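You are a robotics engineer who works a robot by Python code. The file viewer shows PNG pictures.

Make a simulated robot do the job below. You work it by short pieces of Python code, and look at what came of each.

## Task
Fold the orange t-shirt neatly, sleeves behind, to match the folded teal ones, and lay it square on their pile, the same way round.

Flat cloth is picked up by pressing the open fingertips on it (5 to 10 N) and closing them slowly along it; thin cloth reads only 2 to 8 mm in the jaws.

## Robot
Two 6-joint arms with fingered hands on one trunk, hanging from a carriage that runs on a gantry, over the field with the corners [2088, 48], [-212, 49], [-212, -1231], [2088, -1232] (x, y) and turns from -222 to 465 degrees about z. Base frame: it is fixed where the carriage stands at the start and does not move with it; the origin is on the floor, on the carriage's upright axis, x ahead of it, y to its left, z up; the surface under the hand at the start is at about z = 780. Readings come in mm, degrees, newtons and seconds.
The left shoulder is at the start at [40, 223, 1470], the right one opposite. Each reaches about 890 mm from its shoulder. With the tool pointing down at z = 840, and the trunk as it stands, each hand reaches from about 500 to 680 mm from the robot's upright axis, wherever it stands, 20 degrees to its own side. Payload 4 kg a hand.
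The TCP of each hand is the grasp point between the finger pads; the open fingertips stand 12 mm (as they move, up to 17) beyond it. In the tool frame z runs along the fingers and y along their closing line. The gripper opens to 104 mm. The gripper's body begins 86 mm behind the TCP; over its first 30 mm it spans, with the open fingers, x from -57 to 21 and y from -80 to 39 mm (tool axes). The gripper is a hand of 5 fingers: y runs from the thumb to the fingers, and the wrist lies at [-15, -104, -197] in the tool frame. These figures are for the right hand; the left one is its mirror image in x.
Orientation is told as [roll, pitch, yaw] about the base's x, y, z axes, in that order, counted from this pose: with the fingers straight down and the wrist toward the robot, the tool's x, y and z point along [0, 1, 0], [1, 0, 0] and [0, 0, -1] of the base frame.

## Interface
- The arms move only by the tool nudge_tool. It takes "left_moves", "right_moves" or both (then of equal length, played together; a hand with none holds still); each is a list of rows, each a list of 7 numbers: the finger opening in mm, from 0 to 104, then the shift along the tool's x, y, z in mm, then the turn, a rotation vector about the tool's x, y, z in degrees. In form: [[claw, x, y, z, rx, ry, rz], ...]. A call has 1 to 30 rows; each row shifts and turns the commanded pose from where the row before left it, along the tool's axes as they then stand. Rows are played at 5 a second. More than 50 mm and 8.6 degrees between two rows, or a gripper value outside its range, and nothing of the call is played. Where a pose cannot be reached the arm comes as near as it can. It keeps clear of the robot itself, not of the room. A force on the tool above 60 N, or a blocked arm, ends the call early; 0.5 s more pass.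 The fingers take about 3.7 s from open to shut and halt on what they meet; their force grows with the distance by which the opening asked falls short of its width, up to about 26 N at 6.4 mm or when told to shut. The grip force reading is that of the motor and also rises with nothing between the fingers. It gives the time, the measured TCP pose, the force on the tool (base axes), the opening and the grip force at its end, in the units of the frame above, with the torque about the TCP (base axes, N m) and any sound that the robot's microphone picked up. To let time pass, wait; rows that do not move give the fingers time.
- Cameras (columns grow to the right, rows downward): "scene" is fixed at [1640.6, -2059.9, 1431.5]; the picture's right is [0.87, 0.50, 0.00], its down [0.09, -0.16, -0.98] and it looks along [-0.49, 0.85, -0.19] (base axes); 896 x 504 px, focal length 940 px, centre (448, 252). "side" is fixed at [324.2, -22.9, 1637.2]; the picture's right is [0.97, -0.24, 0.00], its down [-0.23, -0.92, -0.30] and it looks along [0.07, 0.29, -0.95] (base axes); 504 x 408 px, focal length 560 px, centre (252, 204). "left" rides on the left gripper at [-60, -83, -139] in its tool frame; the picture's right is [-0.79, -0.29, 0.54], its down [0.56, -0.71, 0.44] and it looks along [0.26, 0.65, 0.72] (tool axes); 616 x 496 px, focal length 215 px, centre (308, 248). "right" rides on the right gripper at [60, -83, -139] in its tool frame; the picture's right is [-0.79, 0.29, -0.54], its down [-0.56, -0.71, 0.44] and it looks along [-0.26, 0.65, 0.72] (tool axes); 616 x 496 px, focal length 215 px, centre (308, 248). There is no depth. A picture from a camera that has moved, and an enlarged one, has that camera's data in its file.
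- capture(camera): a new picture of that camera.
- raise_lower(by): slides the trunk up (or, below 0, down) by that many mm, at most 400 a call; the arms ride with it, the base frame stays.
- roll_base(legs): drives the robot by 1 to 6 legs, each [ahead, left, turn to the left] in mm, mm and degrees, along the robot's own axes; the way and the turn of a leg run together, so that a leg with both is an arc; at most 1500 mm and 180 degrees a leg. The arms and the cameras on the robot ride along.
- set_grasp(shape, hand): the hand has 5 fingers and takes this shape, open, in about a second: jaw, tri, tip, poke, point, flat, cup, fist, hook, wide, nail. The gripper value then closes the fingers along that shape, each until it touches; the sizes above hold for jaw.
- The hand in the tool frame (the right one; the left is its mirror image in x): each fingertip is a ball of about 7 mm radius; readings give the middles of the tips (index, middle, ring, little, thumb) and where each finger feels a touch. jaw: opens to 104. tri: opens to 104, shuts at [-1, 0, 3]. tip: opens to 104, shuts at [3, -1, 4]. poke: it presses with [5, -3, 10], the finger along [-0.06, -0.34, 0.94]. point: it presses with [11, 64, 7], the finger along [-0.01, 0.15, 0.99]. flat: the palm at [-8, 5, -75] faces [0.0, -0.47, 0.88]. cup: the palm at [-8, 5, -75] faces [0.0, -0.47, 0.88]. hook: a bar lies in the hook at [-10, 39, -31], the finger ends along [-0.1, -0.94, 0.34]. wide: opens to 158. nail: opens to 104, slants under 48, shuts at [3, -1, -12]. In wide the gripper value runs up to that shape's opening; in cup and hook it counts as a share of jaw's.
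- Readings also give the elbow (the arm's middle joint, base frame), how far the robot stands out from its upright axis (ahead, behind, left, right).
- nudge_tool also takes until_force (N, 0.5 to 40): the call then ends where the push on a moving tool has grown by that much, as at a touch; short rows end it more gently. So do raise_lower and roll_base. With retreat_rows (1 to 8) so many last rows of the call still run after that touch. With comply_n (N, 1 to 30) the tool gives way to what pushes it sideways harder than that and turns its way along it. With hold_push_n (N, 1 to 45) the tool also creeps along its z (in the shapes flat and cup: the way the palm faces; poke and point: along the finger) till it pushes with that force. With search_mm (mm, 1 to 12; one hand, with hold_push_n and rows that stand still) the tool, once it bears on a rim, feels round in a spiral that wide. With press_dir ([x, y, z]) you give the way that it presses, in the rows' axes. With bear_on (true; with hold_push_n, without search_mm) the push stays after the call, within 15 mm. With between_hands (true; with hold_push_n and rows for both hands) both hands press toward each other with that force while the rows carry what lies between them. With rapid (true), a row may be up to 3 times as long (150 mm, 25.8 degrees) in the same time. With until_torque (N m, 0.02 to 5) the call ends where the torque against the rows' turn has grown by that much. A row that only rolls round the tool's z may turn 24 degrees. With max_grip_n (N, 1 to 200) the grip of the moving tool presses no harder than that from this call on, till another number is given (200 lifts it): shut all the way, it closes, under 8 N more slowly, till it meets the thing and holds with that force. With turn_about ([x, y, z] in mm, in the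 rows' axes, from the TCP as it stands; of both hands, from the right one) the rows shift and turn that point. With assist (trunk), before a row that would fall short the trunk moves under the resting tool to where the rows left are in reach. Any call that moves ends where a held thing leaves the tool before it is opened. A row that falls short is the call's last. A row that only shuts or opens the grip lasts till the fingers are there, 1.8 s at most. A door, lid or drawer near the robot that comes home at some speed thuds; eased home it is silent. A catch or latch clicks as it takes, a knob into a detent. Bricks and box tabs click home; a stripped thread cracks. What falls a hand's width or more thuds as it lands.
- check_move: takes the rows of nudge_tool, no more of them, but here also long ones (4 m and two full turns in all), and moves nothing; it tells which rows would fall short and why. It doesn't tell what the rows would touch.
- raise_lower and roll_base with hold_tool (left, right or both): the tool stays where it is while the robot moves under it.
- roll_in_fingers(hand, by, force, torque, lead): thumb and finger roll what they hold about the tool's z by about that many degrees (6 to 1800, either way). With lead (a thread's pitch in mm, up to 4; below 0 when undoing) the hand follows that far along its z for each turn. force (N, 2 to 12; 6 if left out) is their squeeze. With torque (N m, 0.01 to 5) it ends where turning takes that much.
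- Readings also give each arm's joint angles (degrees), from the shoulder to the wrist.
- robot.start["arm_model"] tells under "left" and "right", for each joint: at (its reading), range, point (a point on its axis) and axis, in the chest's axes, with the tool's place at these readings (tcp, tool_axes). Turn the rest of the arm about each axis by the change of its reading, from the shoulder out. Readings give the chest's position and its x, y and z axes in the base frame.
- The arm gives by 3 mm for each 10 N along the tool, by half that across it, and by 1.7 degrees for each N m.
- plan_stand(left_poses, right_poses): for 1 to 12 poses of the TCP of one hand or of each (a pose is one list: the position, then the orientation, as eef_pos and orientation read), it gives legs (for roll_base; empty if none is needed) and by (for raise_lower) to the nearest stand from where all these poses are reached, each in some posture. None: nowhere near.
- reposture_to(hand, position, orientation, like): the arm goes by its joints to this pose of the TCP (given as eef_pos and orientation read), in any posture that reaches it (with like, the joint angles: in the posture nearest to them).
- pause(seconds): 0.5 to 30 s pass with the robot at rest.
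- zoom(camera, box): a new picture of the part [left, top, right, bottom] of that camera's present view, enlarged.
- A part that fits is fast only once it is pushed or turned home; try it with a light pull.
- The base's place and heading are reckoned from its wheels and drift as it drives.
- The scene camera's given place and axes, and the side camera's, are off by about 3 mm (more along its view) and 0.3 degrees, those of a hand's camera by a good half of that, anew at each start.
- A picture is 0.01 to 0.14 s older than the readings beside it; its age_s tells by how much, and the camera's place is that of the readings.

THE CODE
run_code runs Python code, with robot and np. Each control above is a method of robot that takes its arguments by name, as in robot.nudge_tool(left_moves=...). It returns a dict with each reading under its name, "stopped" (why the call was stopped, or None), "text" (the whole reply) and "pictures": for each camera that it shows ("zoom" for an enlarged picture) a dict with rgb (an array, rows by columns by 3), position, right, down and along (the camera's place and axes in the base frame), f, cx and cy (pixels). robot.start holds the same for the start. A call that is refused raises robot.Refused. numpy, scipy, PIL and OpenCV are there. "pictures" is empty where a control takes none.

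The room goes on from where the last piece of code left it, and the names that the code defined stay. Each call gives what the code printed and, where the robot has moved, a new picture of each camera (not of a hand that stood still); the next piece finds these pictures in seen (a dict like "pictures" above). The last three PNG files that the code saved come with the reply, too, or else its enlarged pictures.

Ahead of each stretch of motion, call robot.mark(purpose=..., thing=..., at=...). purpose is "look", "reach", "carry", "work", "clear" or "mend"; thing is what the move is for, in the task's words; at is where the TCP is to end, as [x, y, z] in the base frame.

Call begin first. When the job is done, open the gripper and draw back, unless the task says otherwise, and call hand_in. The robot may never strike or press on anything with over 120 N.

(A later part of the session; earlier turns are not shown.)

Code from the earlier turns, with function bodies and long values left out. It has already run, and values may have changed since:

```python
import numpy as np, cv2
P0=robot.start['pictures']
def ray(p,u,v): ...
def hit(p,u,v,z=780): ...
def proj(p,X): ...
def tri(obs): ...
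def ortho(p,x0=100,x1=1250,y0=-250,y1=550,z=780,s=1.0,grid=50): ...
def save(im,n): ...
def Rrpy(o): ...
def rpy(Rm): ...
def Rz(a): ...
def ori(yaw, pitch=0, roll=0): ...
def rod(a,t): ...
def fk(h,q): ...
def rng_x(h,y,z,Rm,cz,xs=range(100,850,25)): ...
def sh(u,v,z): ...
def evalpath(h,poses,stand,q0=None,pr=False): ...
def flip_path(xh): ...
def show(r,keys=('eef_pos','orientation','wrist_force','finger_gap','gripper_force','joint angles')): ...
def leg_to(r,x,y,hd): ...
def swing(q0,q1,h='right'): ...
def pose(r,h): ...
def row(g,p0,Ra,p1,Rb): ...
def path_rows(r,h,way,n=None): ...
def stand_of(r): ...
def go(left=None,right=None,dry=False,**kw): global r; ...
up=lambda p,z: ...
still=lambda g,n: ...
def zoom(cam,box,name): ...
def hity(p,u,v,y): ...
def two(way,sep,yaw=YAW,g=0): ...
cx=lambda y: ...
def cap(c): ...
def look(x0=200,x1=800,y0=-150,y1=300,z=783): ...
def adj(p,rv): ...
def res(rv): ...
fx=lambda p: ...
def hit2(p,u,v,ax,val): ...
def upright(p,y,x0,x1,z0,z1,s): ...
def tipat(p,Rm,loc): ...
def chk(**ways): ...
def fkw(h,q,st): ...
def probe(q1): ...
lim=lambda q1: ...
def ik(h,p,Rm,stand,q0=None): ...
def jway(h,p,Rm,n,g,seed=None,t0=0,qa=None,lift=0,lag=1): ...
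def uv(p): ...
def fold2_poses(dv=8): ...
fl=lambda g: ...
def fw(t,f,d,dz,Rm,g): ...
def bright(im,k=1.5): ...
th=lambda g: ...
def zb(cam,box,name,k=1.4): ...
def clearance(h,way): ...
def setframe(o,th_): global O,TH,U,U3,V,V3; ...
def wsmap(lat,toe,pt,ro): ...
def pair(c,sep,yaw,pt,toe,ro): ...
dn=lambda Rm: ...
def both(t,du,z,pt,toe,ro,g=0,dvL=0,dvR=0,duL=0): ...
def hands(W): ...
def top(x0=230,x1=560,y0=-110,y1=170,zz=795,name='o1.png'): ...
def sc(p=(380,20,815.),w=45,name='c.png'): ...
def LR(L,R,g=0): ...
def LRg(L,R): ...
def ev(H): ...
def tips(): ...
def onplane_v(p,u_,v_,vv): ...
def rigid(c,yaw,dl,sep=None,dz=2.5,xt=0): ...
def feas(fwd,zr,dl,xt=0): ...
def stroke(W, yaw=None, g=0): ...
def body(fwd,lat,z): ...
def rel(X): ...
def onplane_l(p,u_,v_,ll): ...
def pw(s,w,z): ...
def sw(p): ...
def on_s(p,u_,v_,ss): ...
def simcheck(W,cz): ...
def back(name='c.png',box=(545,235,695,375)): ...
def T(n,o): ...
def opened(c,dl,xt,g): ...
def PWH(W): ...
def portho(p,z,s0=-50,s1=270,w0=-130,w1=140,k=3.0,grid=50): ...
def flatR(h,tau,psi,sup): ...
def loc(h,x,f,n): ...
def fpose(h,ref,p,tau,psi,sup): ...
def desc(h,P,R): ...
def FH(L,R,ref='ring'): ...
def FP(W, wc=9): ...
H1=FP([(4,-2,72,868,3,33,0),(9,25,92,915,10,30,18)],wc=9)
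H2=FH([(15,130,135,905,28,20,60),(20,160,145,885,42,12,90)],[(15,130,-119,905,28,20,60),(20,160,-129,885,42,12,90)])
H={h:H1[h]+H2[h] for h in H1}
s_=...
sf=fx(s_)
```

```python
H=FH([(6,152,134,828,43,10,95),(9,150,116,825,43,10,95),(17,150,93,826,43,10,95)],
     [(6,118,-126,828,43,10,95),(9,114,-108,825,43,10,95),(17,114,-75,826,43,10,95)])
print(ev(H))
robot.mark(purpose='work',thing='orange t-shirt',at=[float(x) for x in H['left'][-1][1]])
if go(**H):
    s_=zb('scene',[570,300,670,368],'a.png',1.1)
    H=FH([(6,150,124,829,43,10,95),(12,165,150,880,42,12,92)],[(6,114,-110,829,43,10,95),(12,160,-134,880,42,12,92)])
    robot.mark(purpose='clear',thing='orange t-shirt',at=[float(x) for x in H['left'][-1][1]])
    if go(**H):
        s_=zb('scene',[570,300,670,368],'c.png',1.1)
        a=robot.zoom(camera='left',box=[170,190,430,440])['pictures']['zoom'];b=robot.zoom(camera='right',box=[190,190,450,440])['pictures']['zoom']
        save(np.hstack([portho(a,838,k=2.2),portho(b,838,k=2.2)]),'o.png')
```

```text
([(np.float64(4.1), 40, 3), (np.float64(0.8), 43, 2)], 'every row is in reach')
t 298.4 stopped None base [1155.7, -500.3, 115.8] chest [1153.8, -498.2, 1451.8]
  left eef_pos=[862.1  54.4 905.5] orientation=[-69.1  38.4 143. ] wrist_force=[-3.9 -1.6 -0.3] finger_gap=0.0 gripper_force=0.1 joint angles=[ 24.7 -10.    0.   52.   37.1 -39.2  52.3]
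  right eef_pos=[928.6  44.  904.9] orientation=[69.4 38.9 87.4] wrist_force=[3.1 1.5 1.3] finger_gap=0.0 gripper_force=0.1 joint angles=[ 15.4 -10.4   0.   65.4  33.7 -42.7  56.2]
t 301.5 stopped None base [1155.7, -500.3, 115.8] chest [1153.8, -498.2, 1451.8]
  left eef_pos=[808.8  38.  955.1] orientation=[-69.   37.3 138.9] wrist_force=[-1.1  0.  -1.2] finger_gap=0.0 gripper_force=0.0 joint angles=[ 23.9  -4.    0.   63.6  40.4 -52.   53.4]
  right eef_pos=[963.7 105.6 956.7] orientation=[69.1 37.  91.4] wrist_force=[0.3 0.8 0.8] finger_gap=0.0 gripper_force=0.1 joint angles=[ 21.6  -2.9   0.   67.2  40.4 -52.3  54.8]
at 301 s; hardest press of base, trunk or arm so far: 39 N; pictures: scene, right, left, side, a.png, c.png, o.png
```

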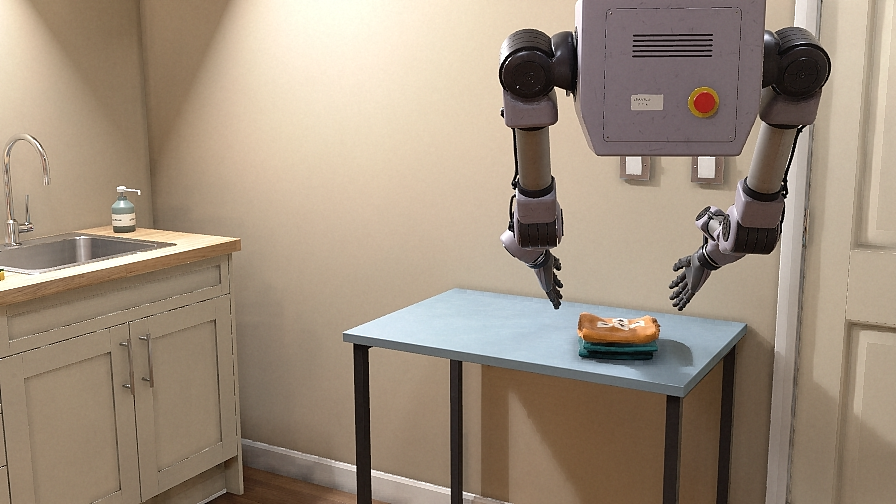

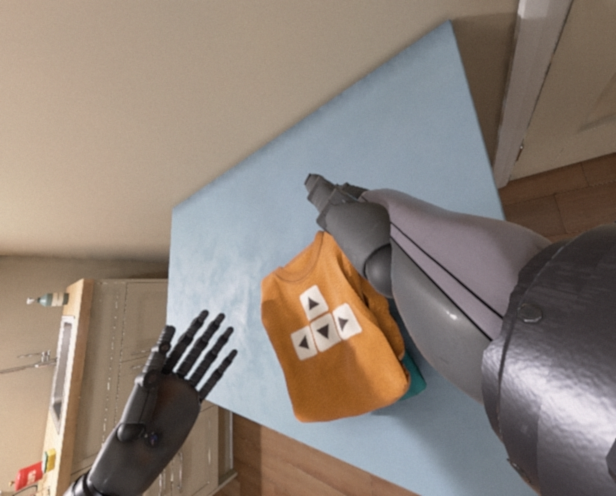

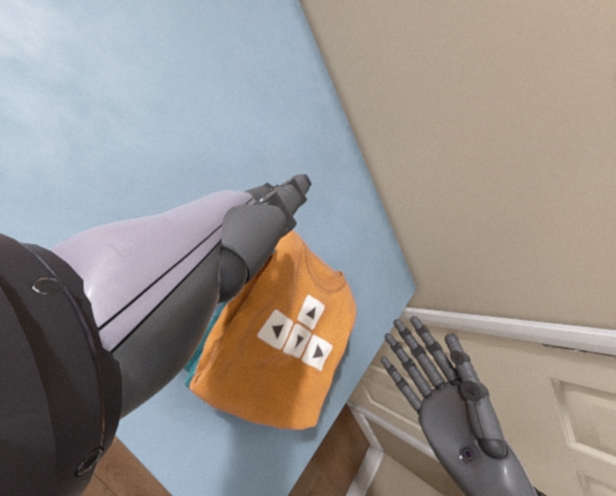

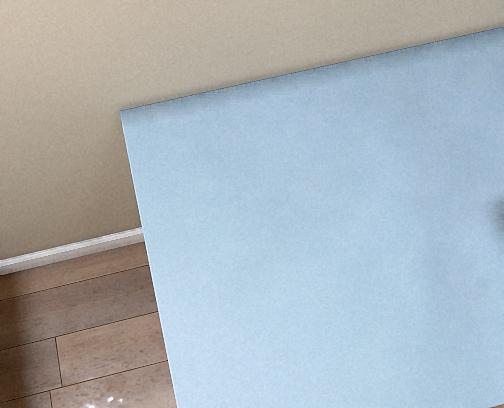

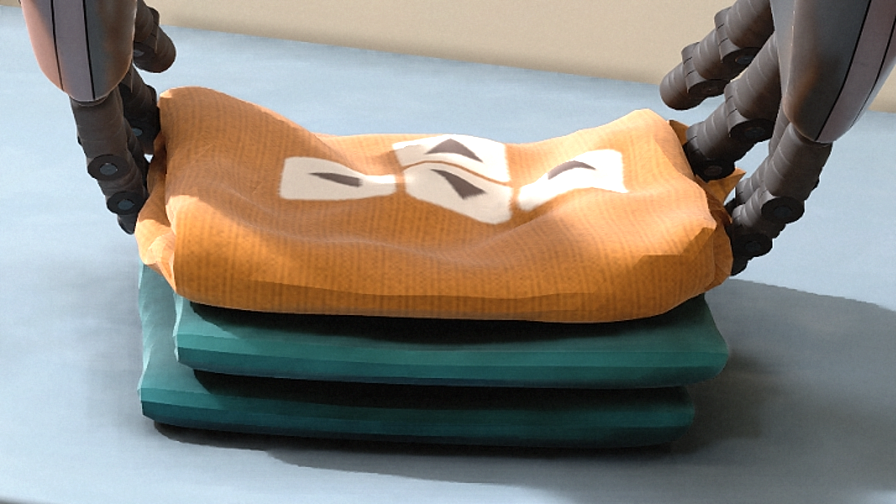

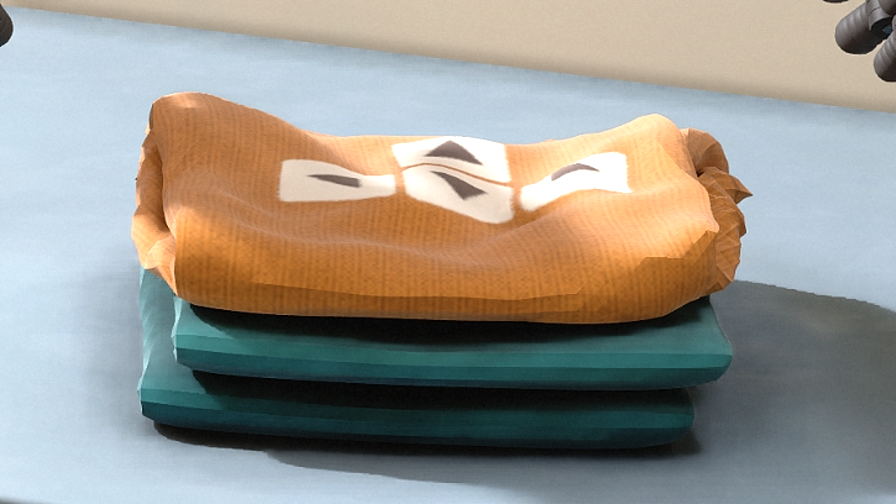

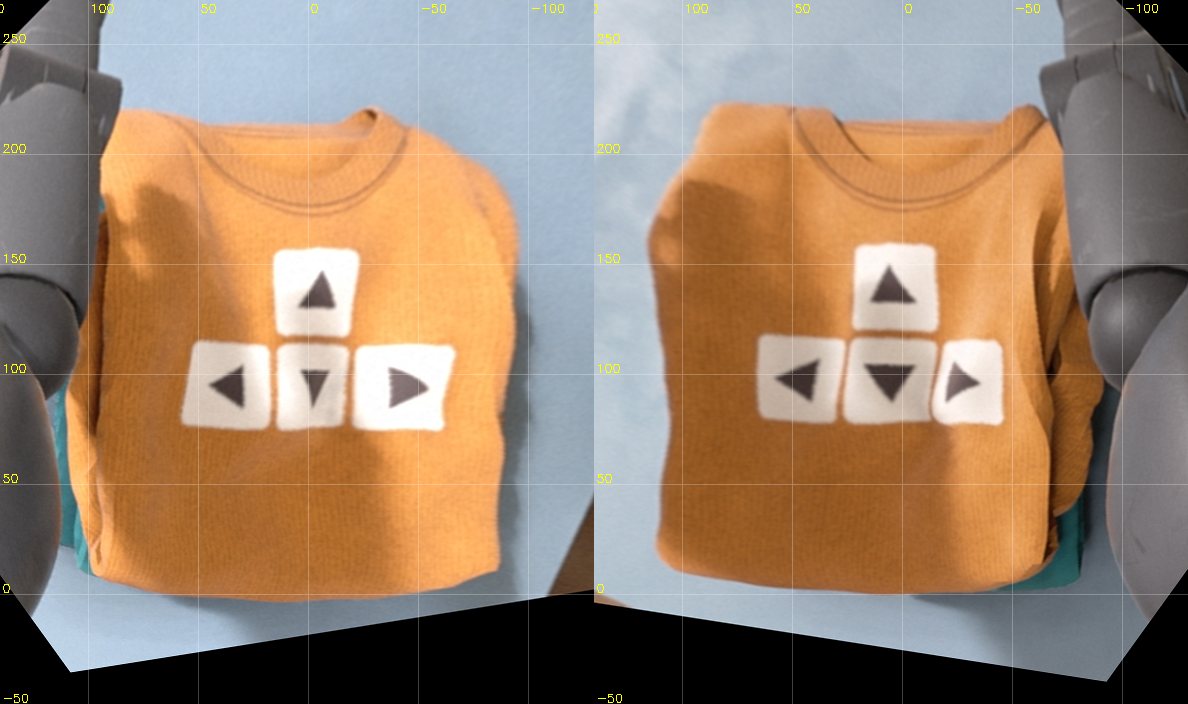

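```python
H=FH([(7,140,165,960,36,16,72),(14,70,175,1020,28,20,50)],[(7,138,-149,960,36,16,72),(14,70,-159,1020,28,20,50)])
print(ev(H))
robot.mark(purpose='clear',thing='orange t-shirt',at=[float(x) for x in H['left'][-1][1]])
if go(**H):
    r=robot.set_grasp(shape='jaw',hand='left');r=robot.set_grasp(shape='jaw',hand='right')
    r=robot.pause(seconds=1.0);show(r)
    s_=zb('scene',[560,295,680,372],'c.png',1.1)
    a=cap('left');b=cap('right')
    save(np.hstack([portho(a,838,k=2.2),portho(b,838,k=2.2)]),'o.png')
    sf=fx(s_)
```

```text
([(np.float64(7.9), 55, 4), (np.float64(9.3), 55, 3)], 'every row is in reach')
t 304.7 stopped None base [1155.7, -500.3, 115.8] chest [1153.8, -498.0, 1451.8]
  left eef_pos=[ 835.2 -109.4 1041.4] orientation=[-43.4   8.7 116.1] wrist_force=[-0.9  0.7 -0.9] finger_gap=0.0 gripper_force=0.1 joint angles=[  4.8  -2.4   0.  111.2  31.5 -80.9  22.9]
  right eef_pos=[1058.1   -5.6 1041.2] orientation=[ 43.1   8.6 113.7] wrist_force=[-0.6  0.1  1. ] finger_gap=0.0 gripper_force=0.1 joint angles=[  3.6  -1.2   0.  112.6  31.3 -80.   24.4]
t 307.5 stopped None base [1155.7, -500.3, 115.8] chest [1153.8, -498.2, 1451.8]
  left eef_pos=[ 835.  -109.3 1041.2] orientation=[-43.5   8.8 116.1] wrist_force=[-0.5  0.  -0.8] finger_gap=96.0 gripper_force=0.0 joint angles=[  4.9  -2.3   0.  111.1  31.6 -80.9  23. ]
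  right eef_pos=[1058.3   -6.1 1041. ] orientation=[ 43.1   8.7 113.7] wrist_force=[-0.5  0.2  0.9] finger_gap=96.5 gripper_force=0.0 joint angles=[  3.6  -1.2   0.  112.6  31.4 -80.   24.5]
at 308 s; hardest press of base, trunk or arm so far: 39 N; pictures: scene, right, left, side, c.png, o.png
```

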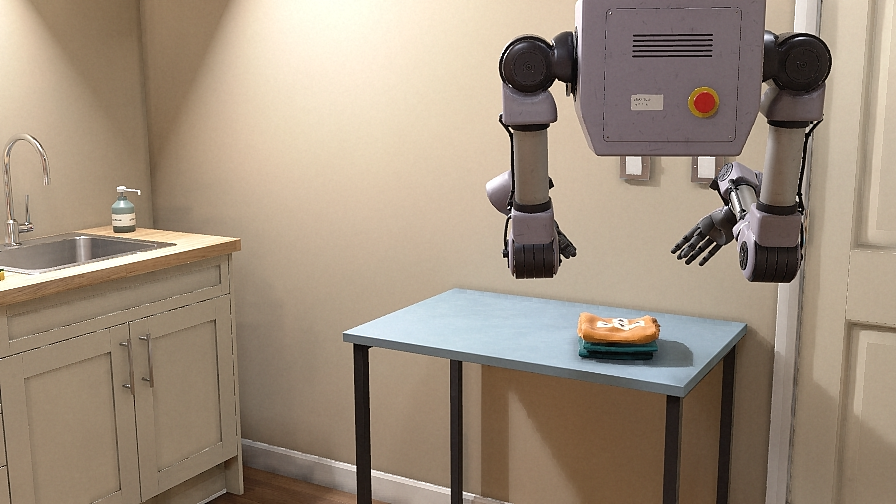

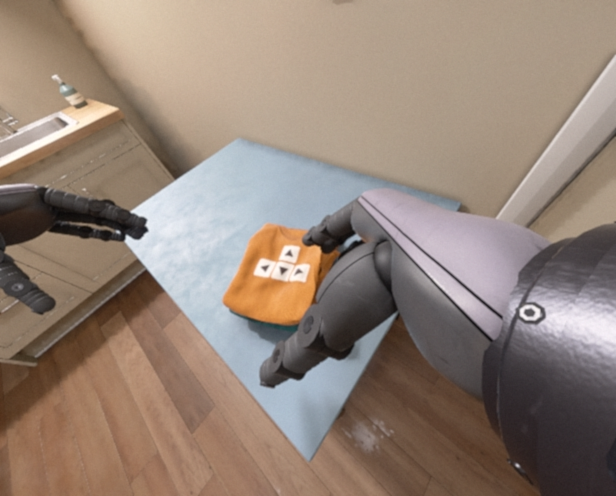

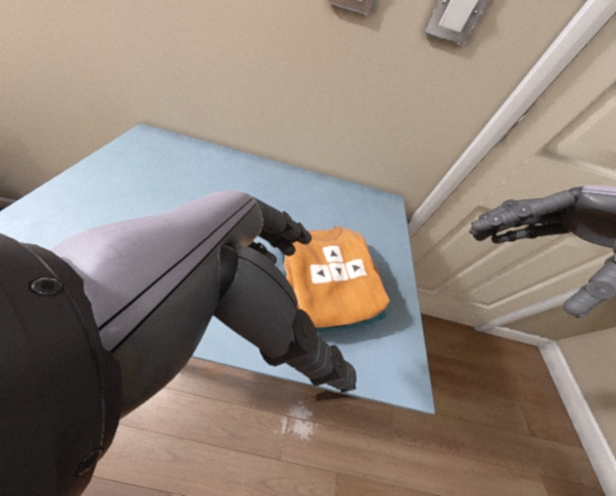

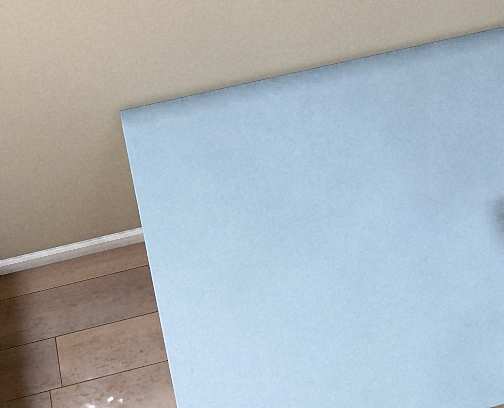

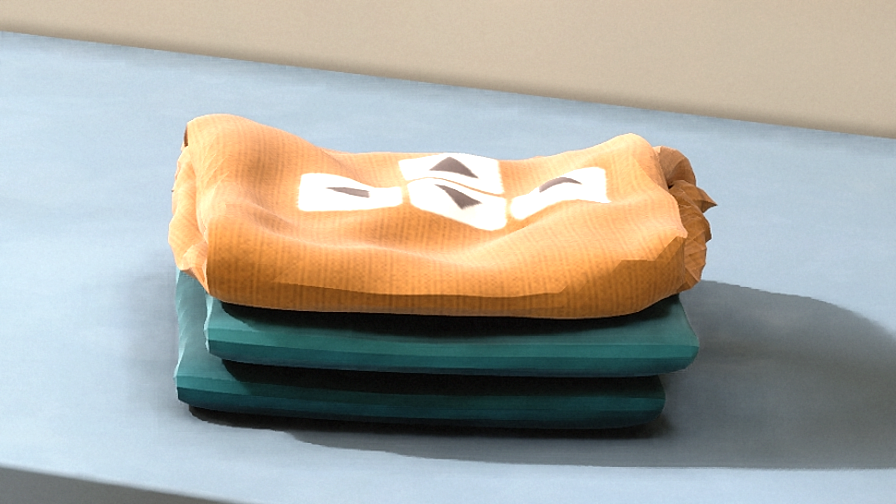

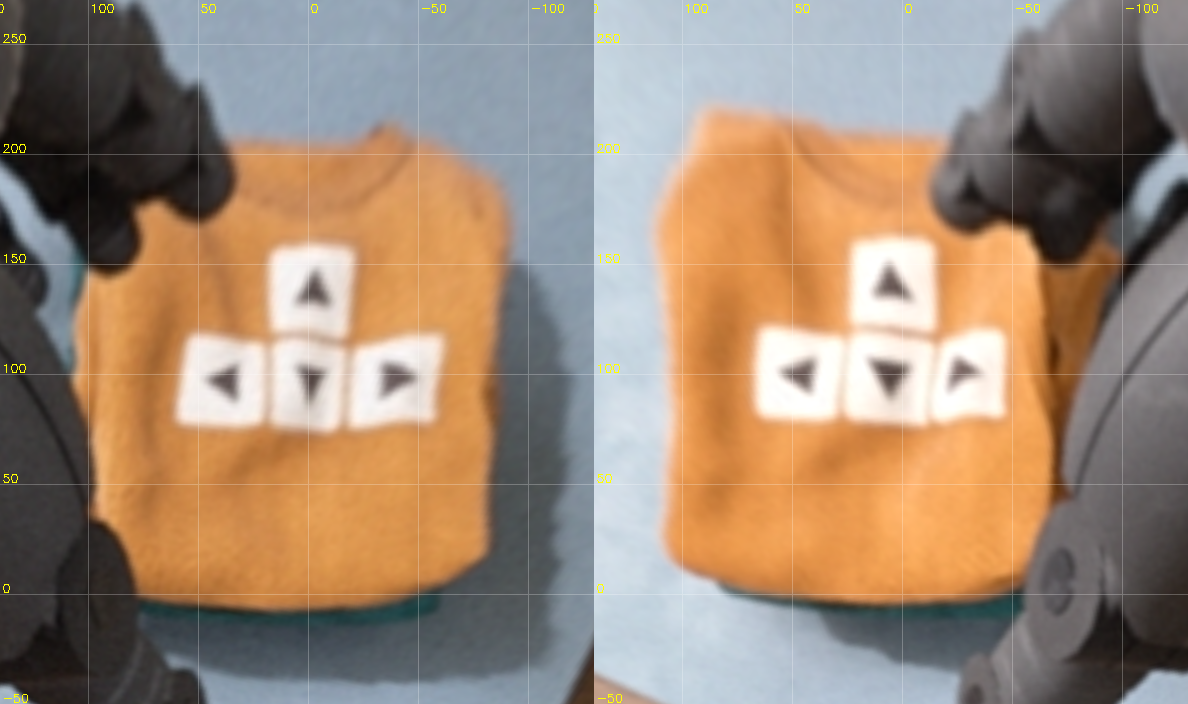

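```python
for n,(u_,v_,ss) in dict(left=(168,235,75),rightpoint=(717,203,150),right=(708,240,90),topL=(215,115,165),topR=(632,134,165),tealL=(206,342,6),tealR=(699,350,6),lowL=(176,395,15),lowR=(665,400,6)).items(): print(n,on_s(sf,u_,v_,ss))
za=zb('left',[270,215,405,340],'a.png',1.0);zb_=zb('right',[210,210,350,335],'b.png',1.0)
p0=P0['scene']['rgb'] if 'scene' in P0 else None
now=cap('scene')['rgb']
save(cv2.resize(np.vstack([p0[140:195,605:740],now[140:195,605:740]]),None,fx=5,fy=5,interpolation=cv2.INTER_CUBIC),'c.png')
```

```text
left [ 75.  107.2 830. ]
rightpoint [ 150.  -101.5  825.1]
right [ 90.  -90.1 827. ]
topL [165.   85.5 852.9]
topR [165.  -71.1 847.5]
tealL [  6.   96.8 809.6]
tealR [  6.  -76.3 809.6]
lowL [ 15.  106.6 787.1]
lowR [  6. -65. 791.]
at 311 s; hardest press of base, trunk or arm so far: 39 N; pictures: a.png, b.png, c.png
```

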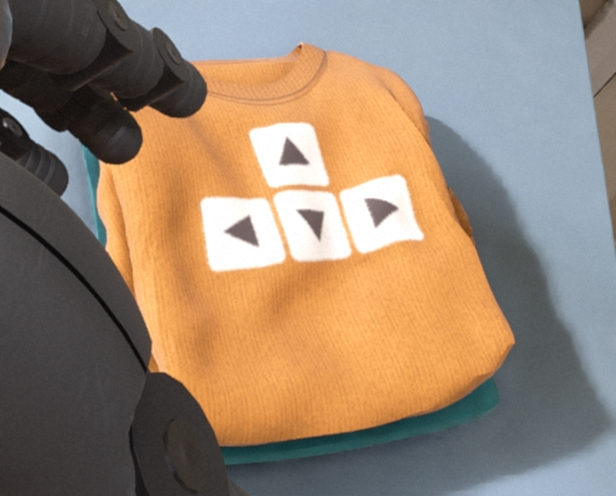

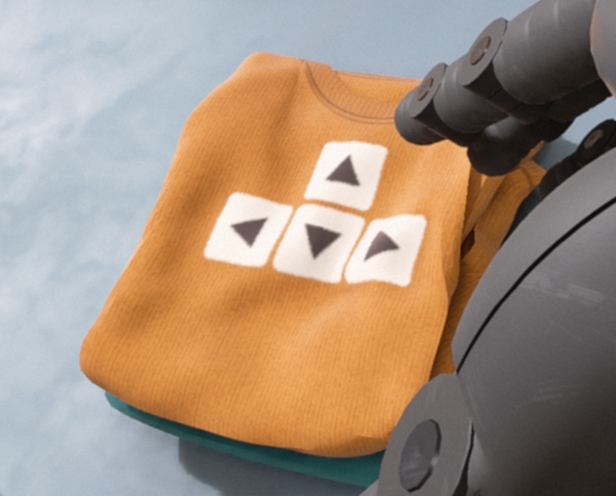

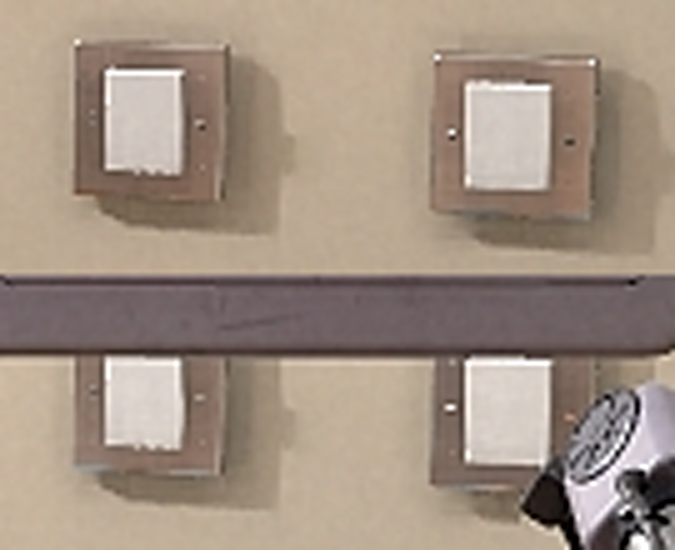

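Request:
hand_in()

```text
Handed in.
```

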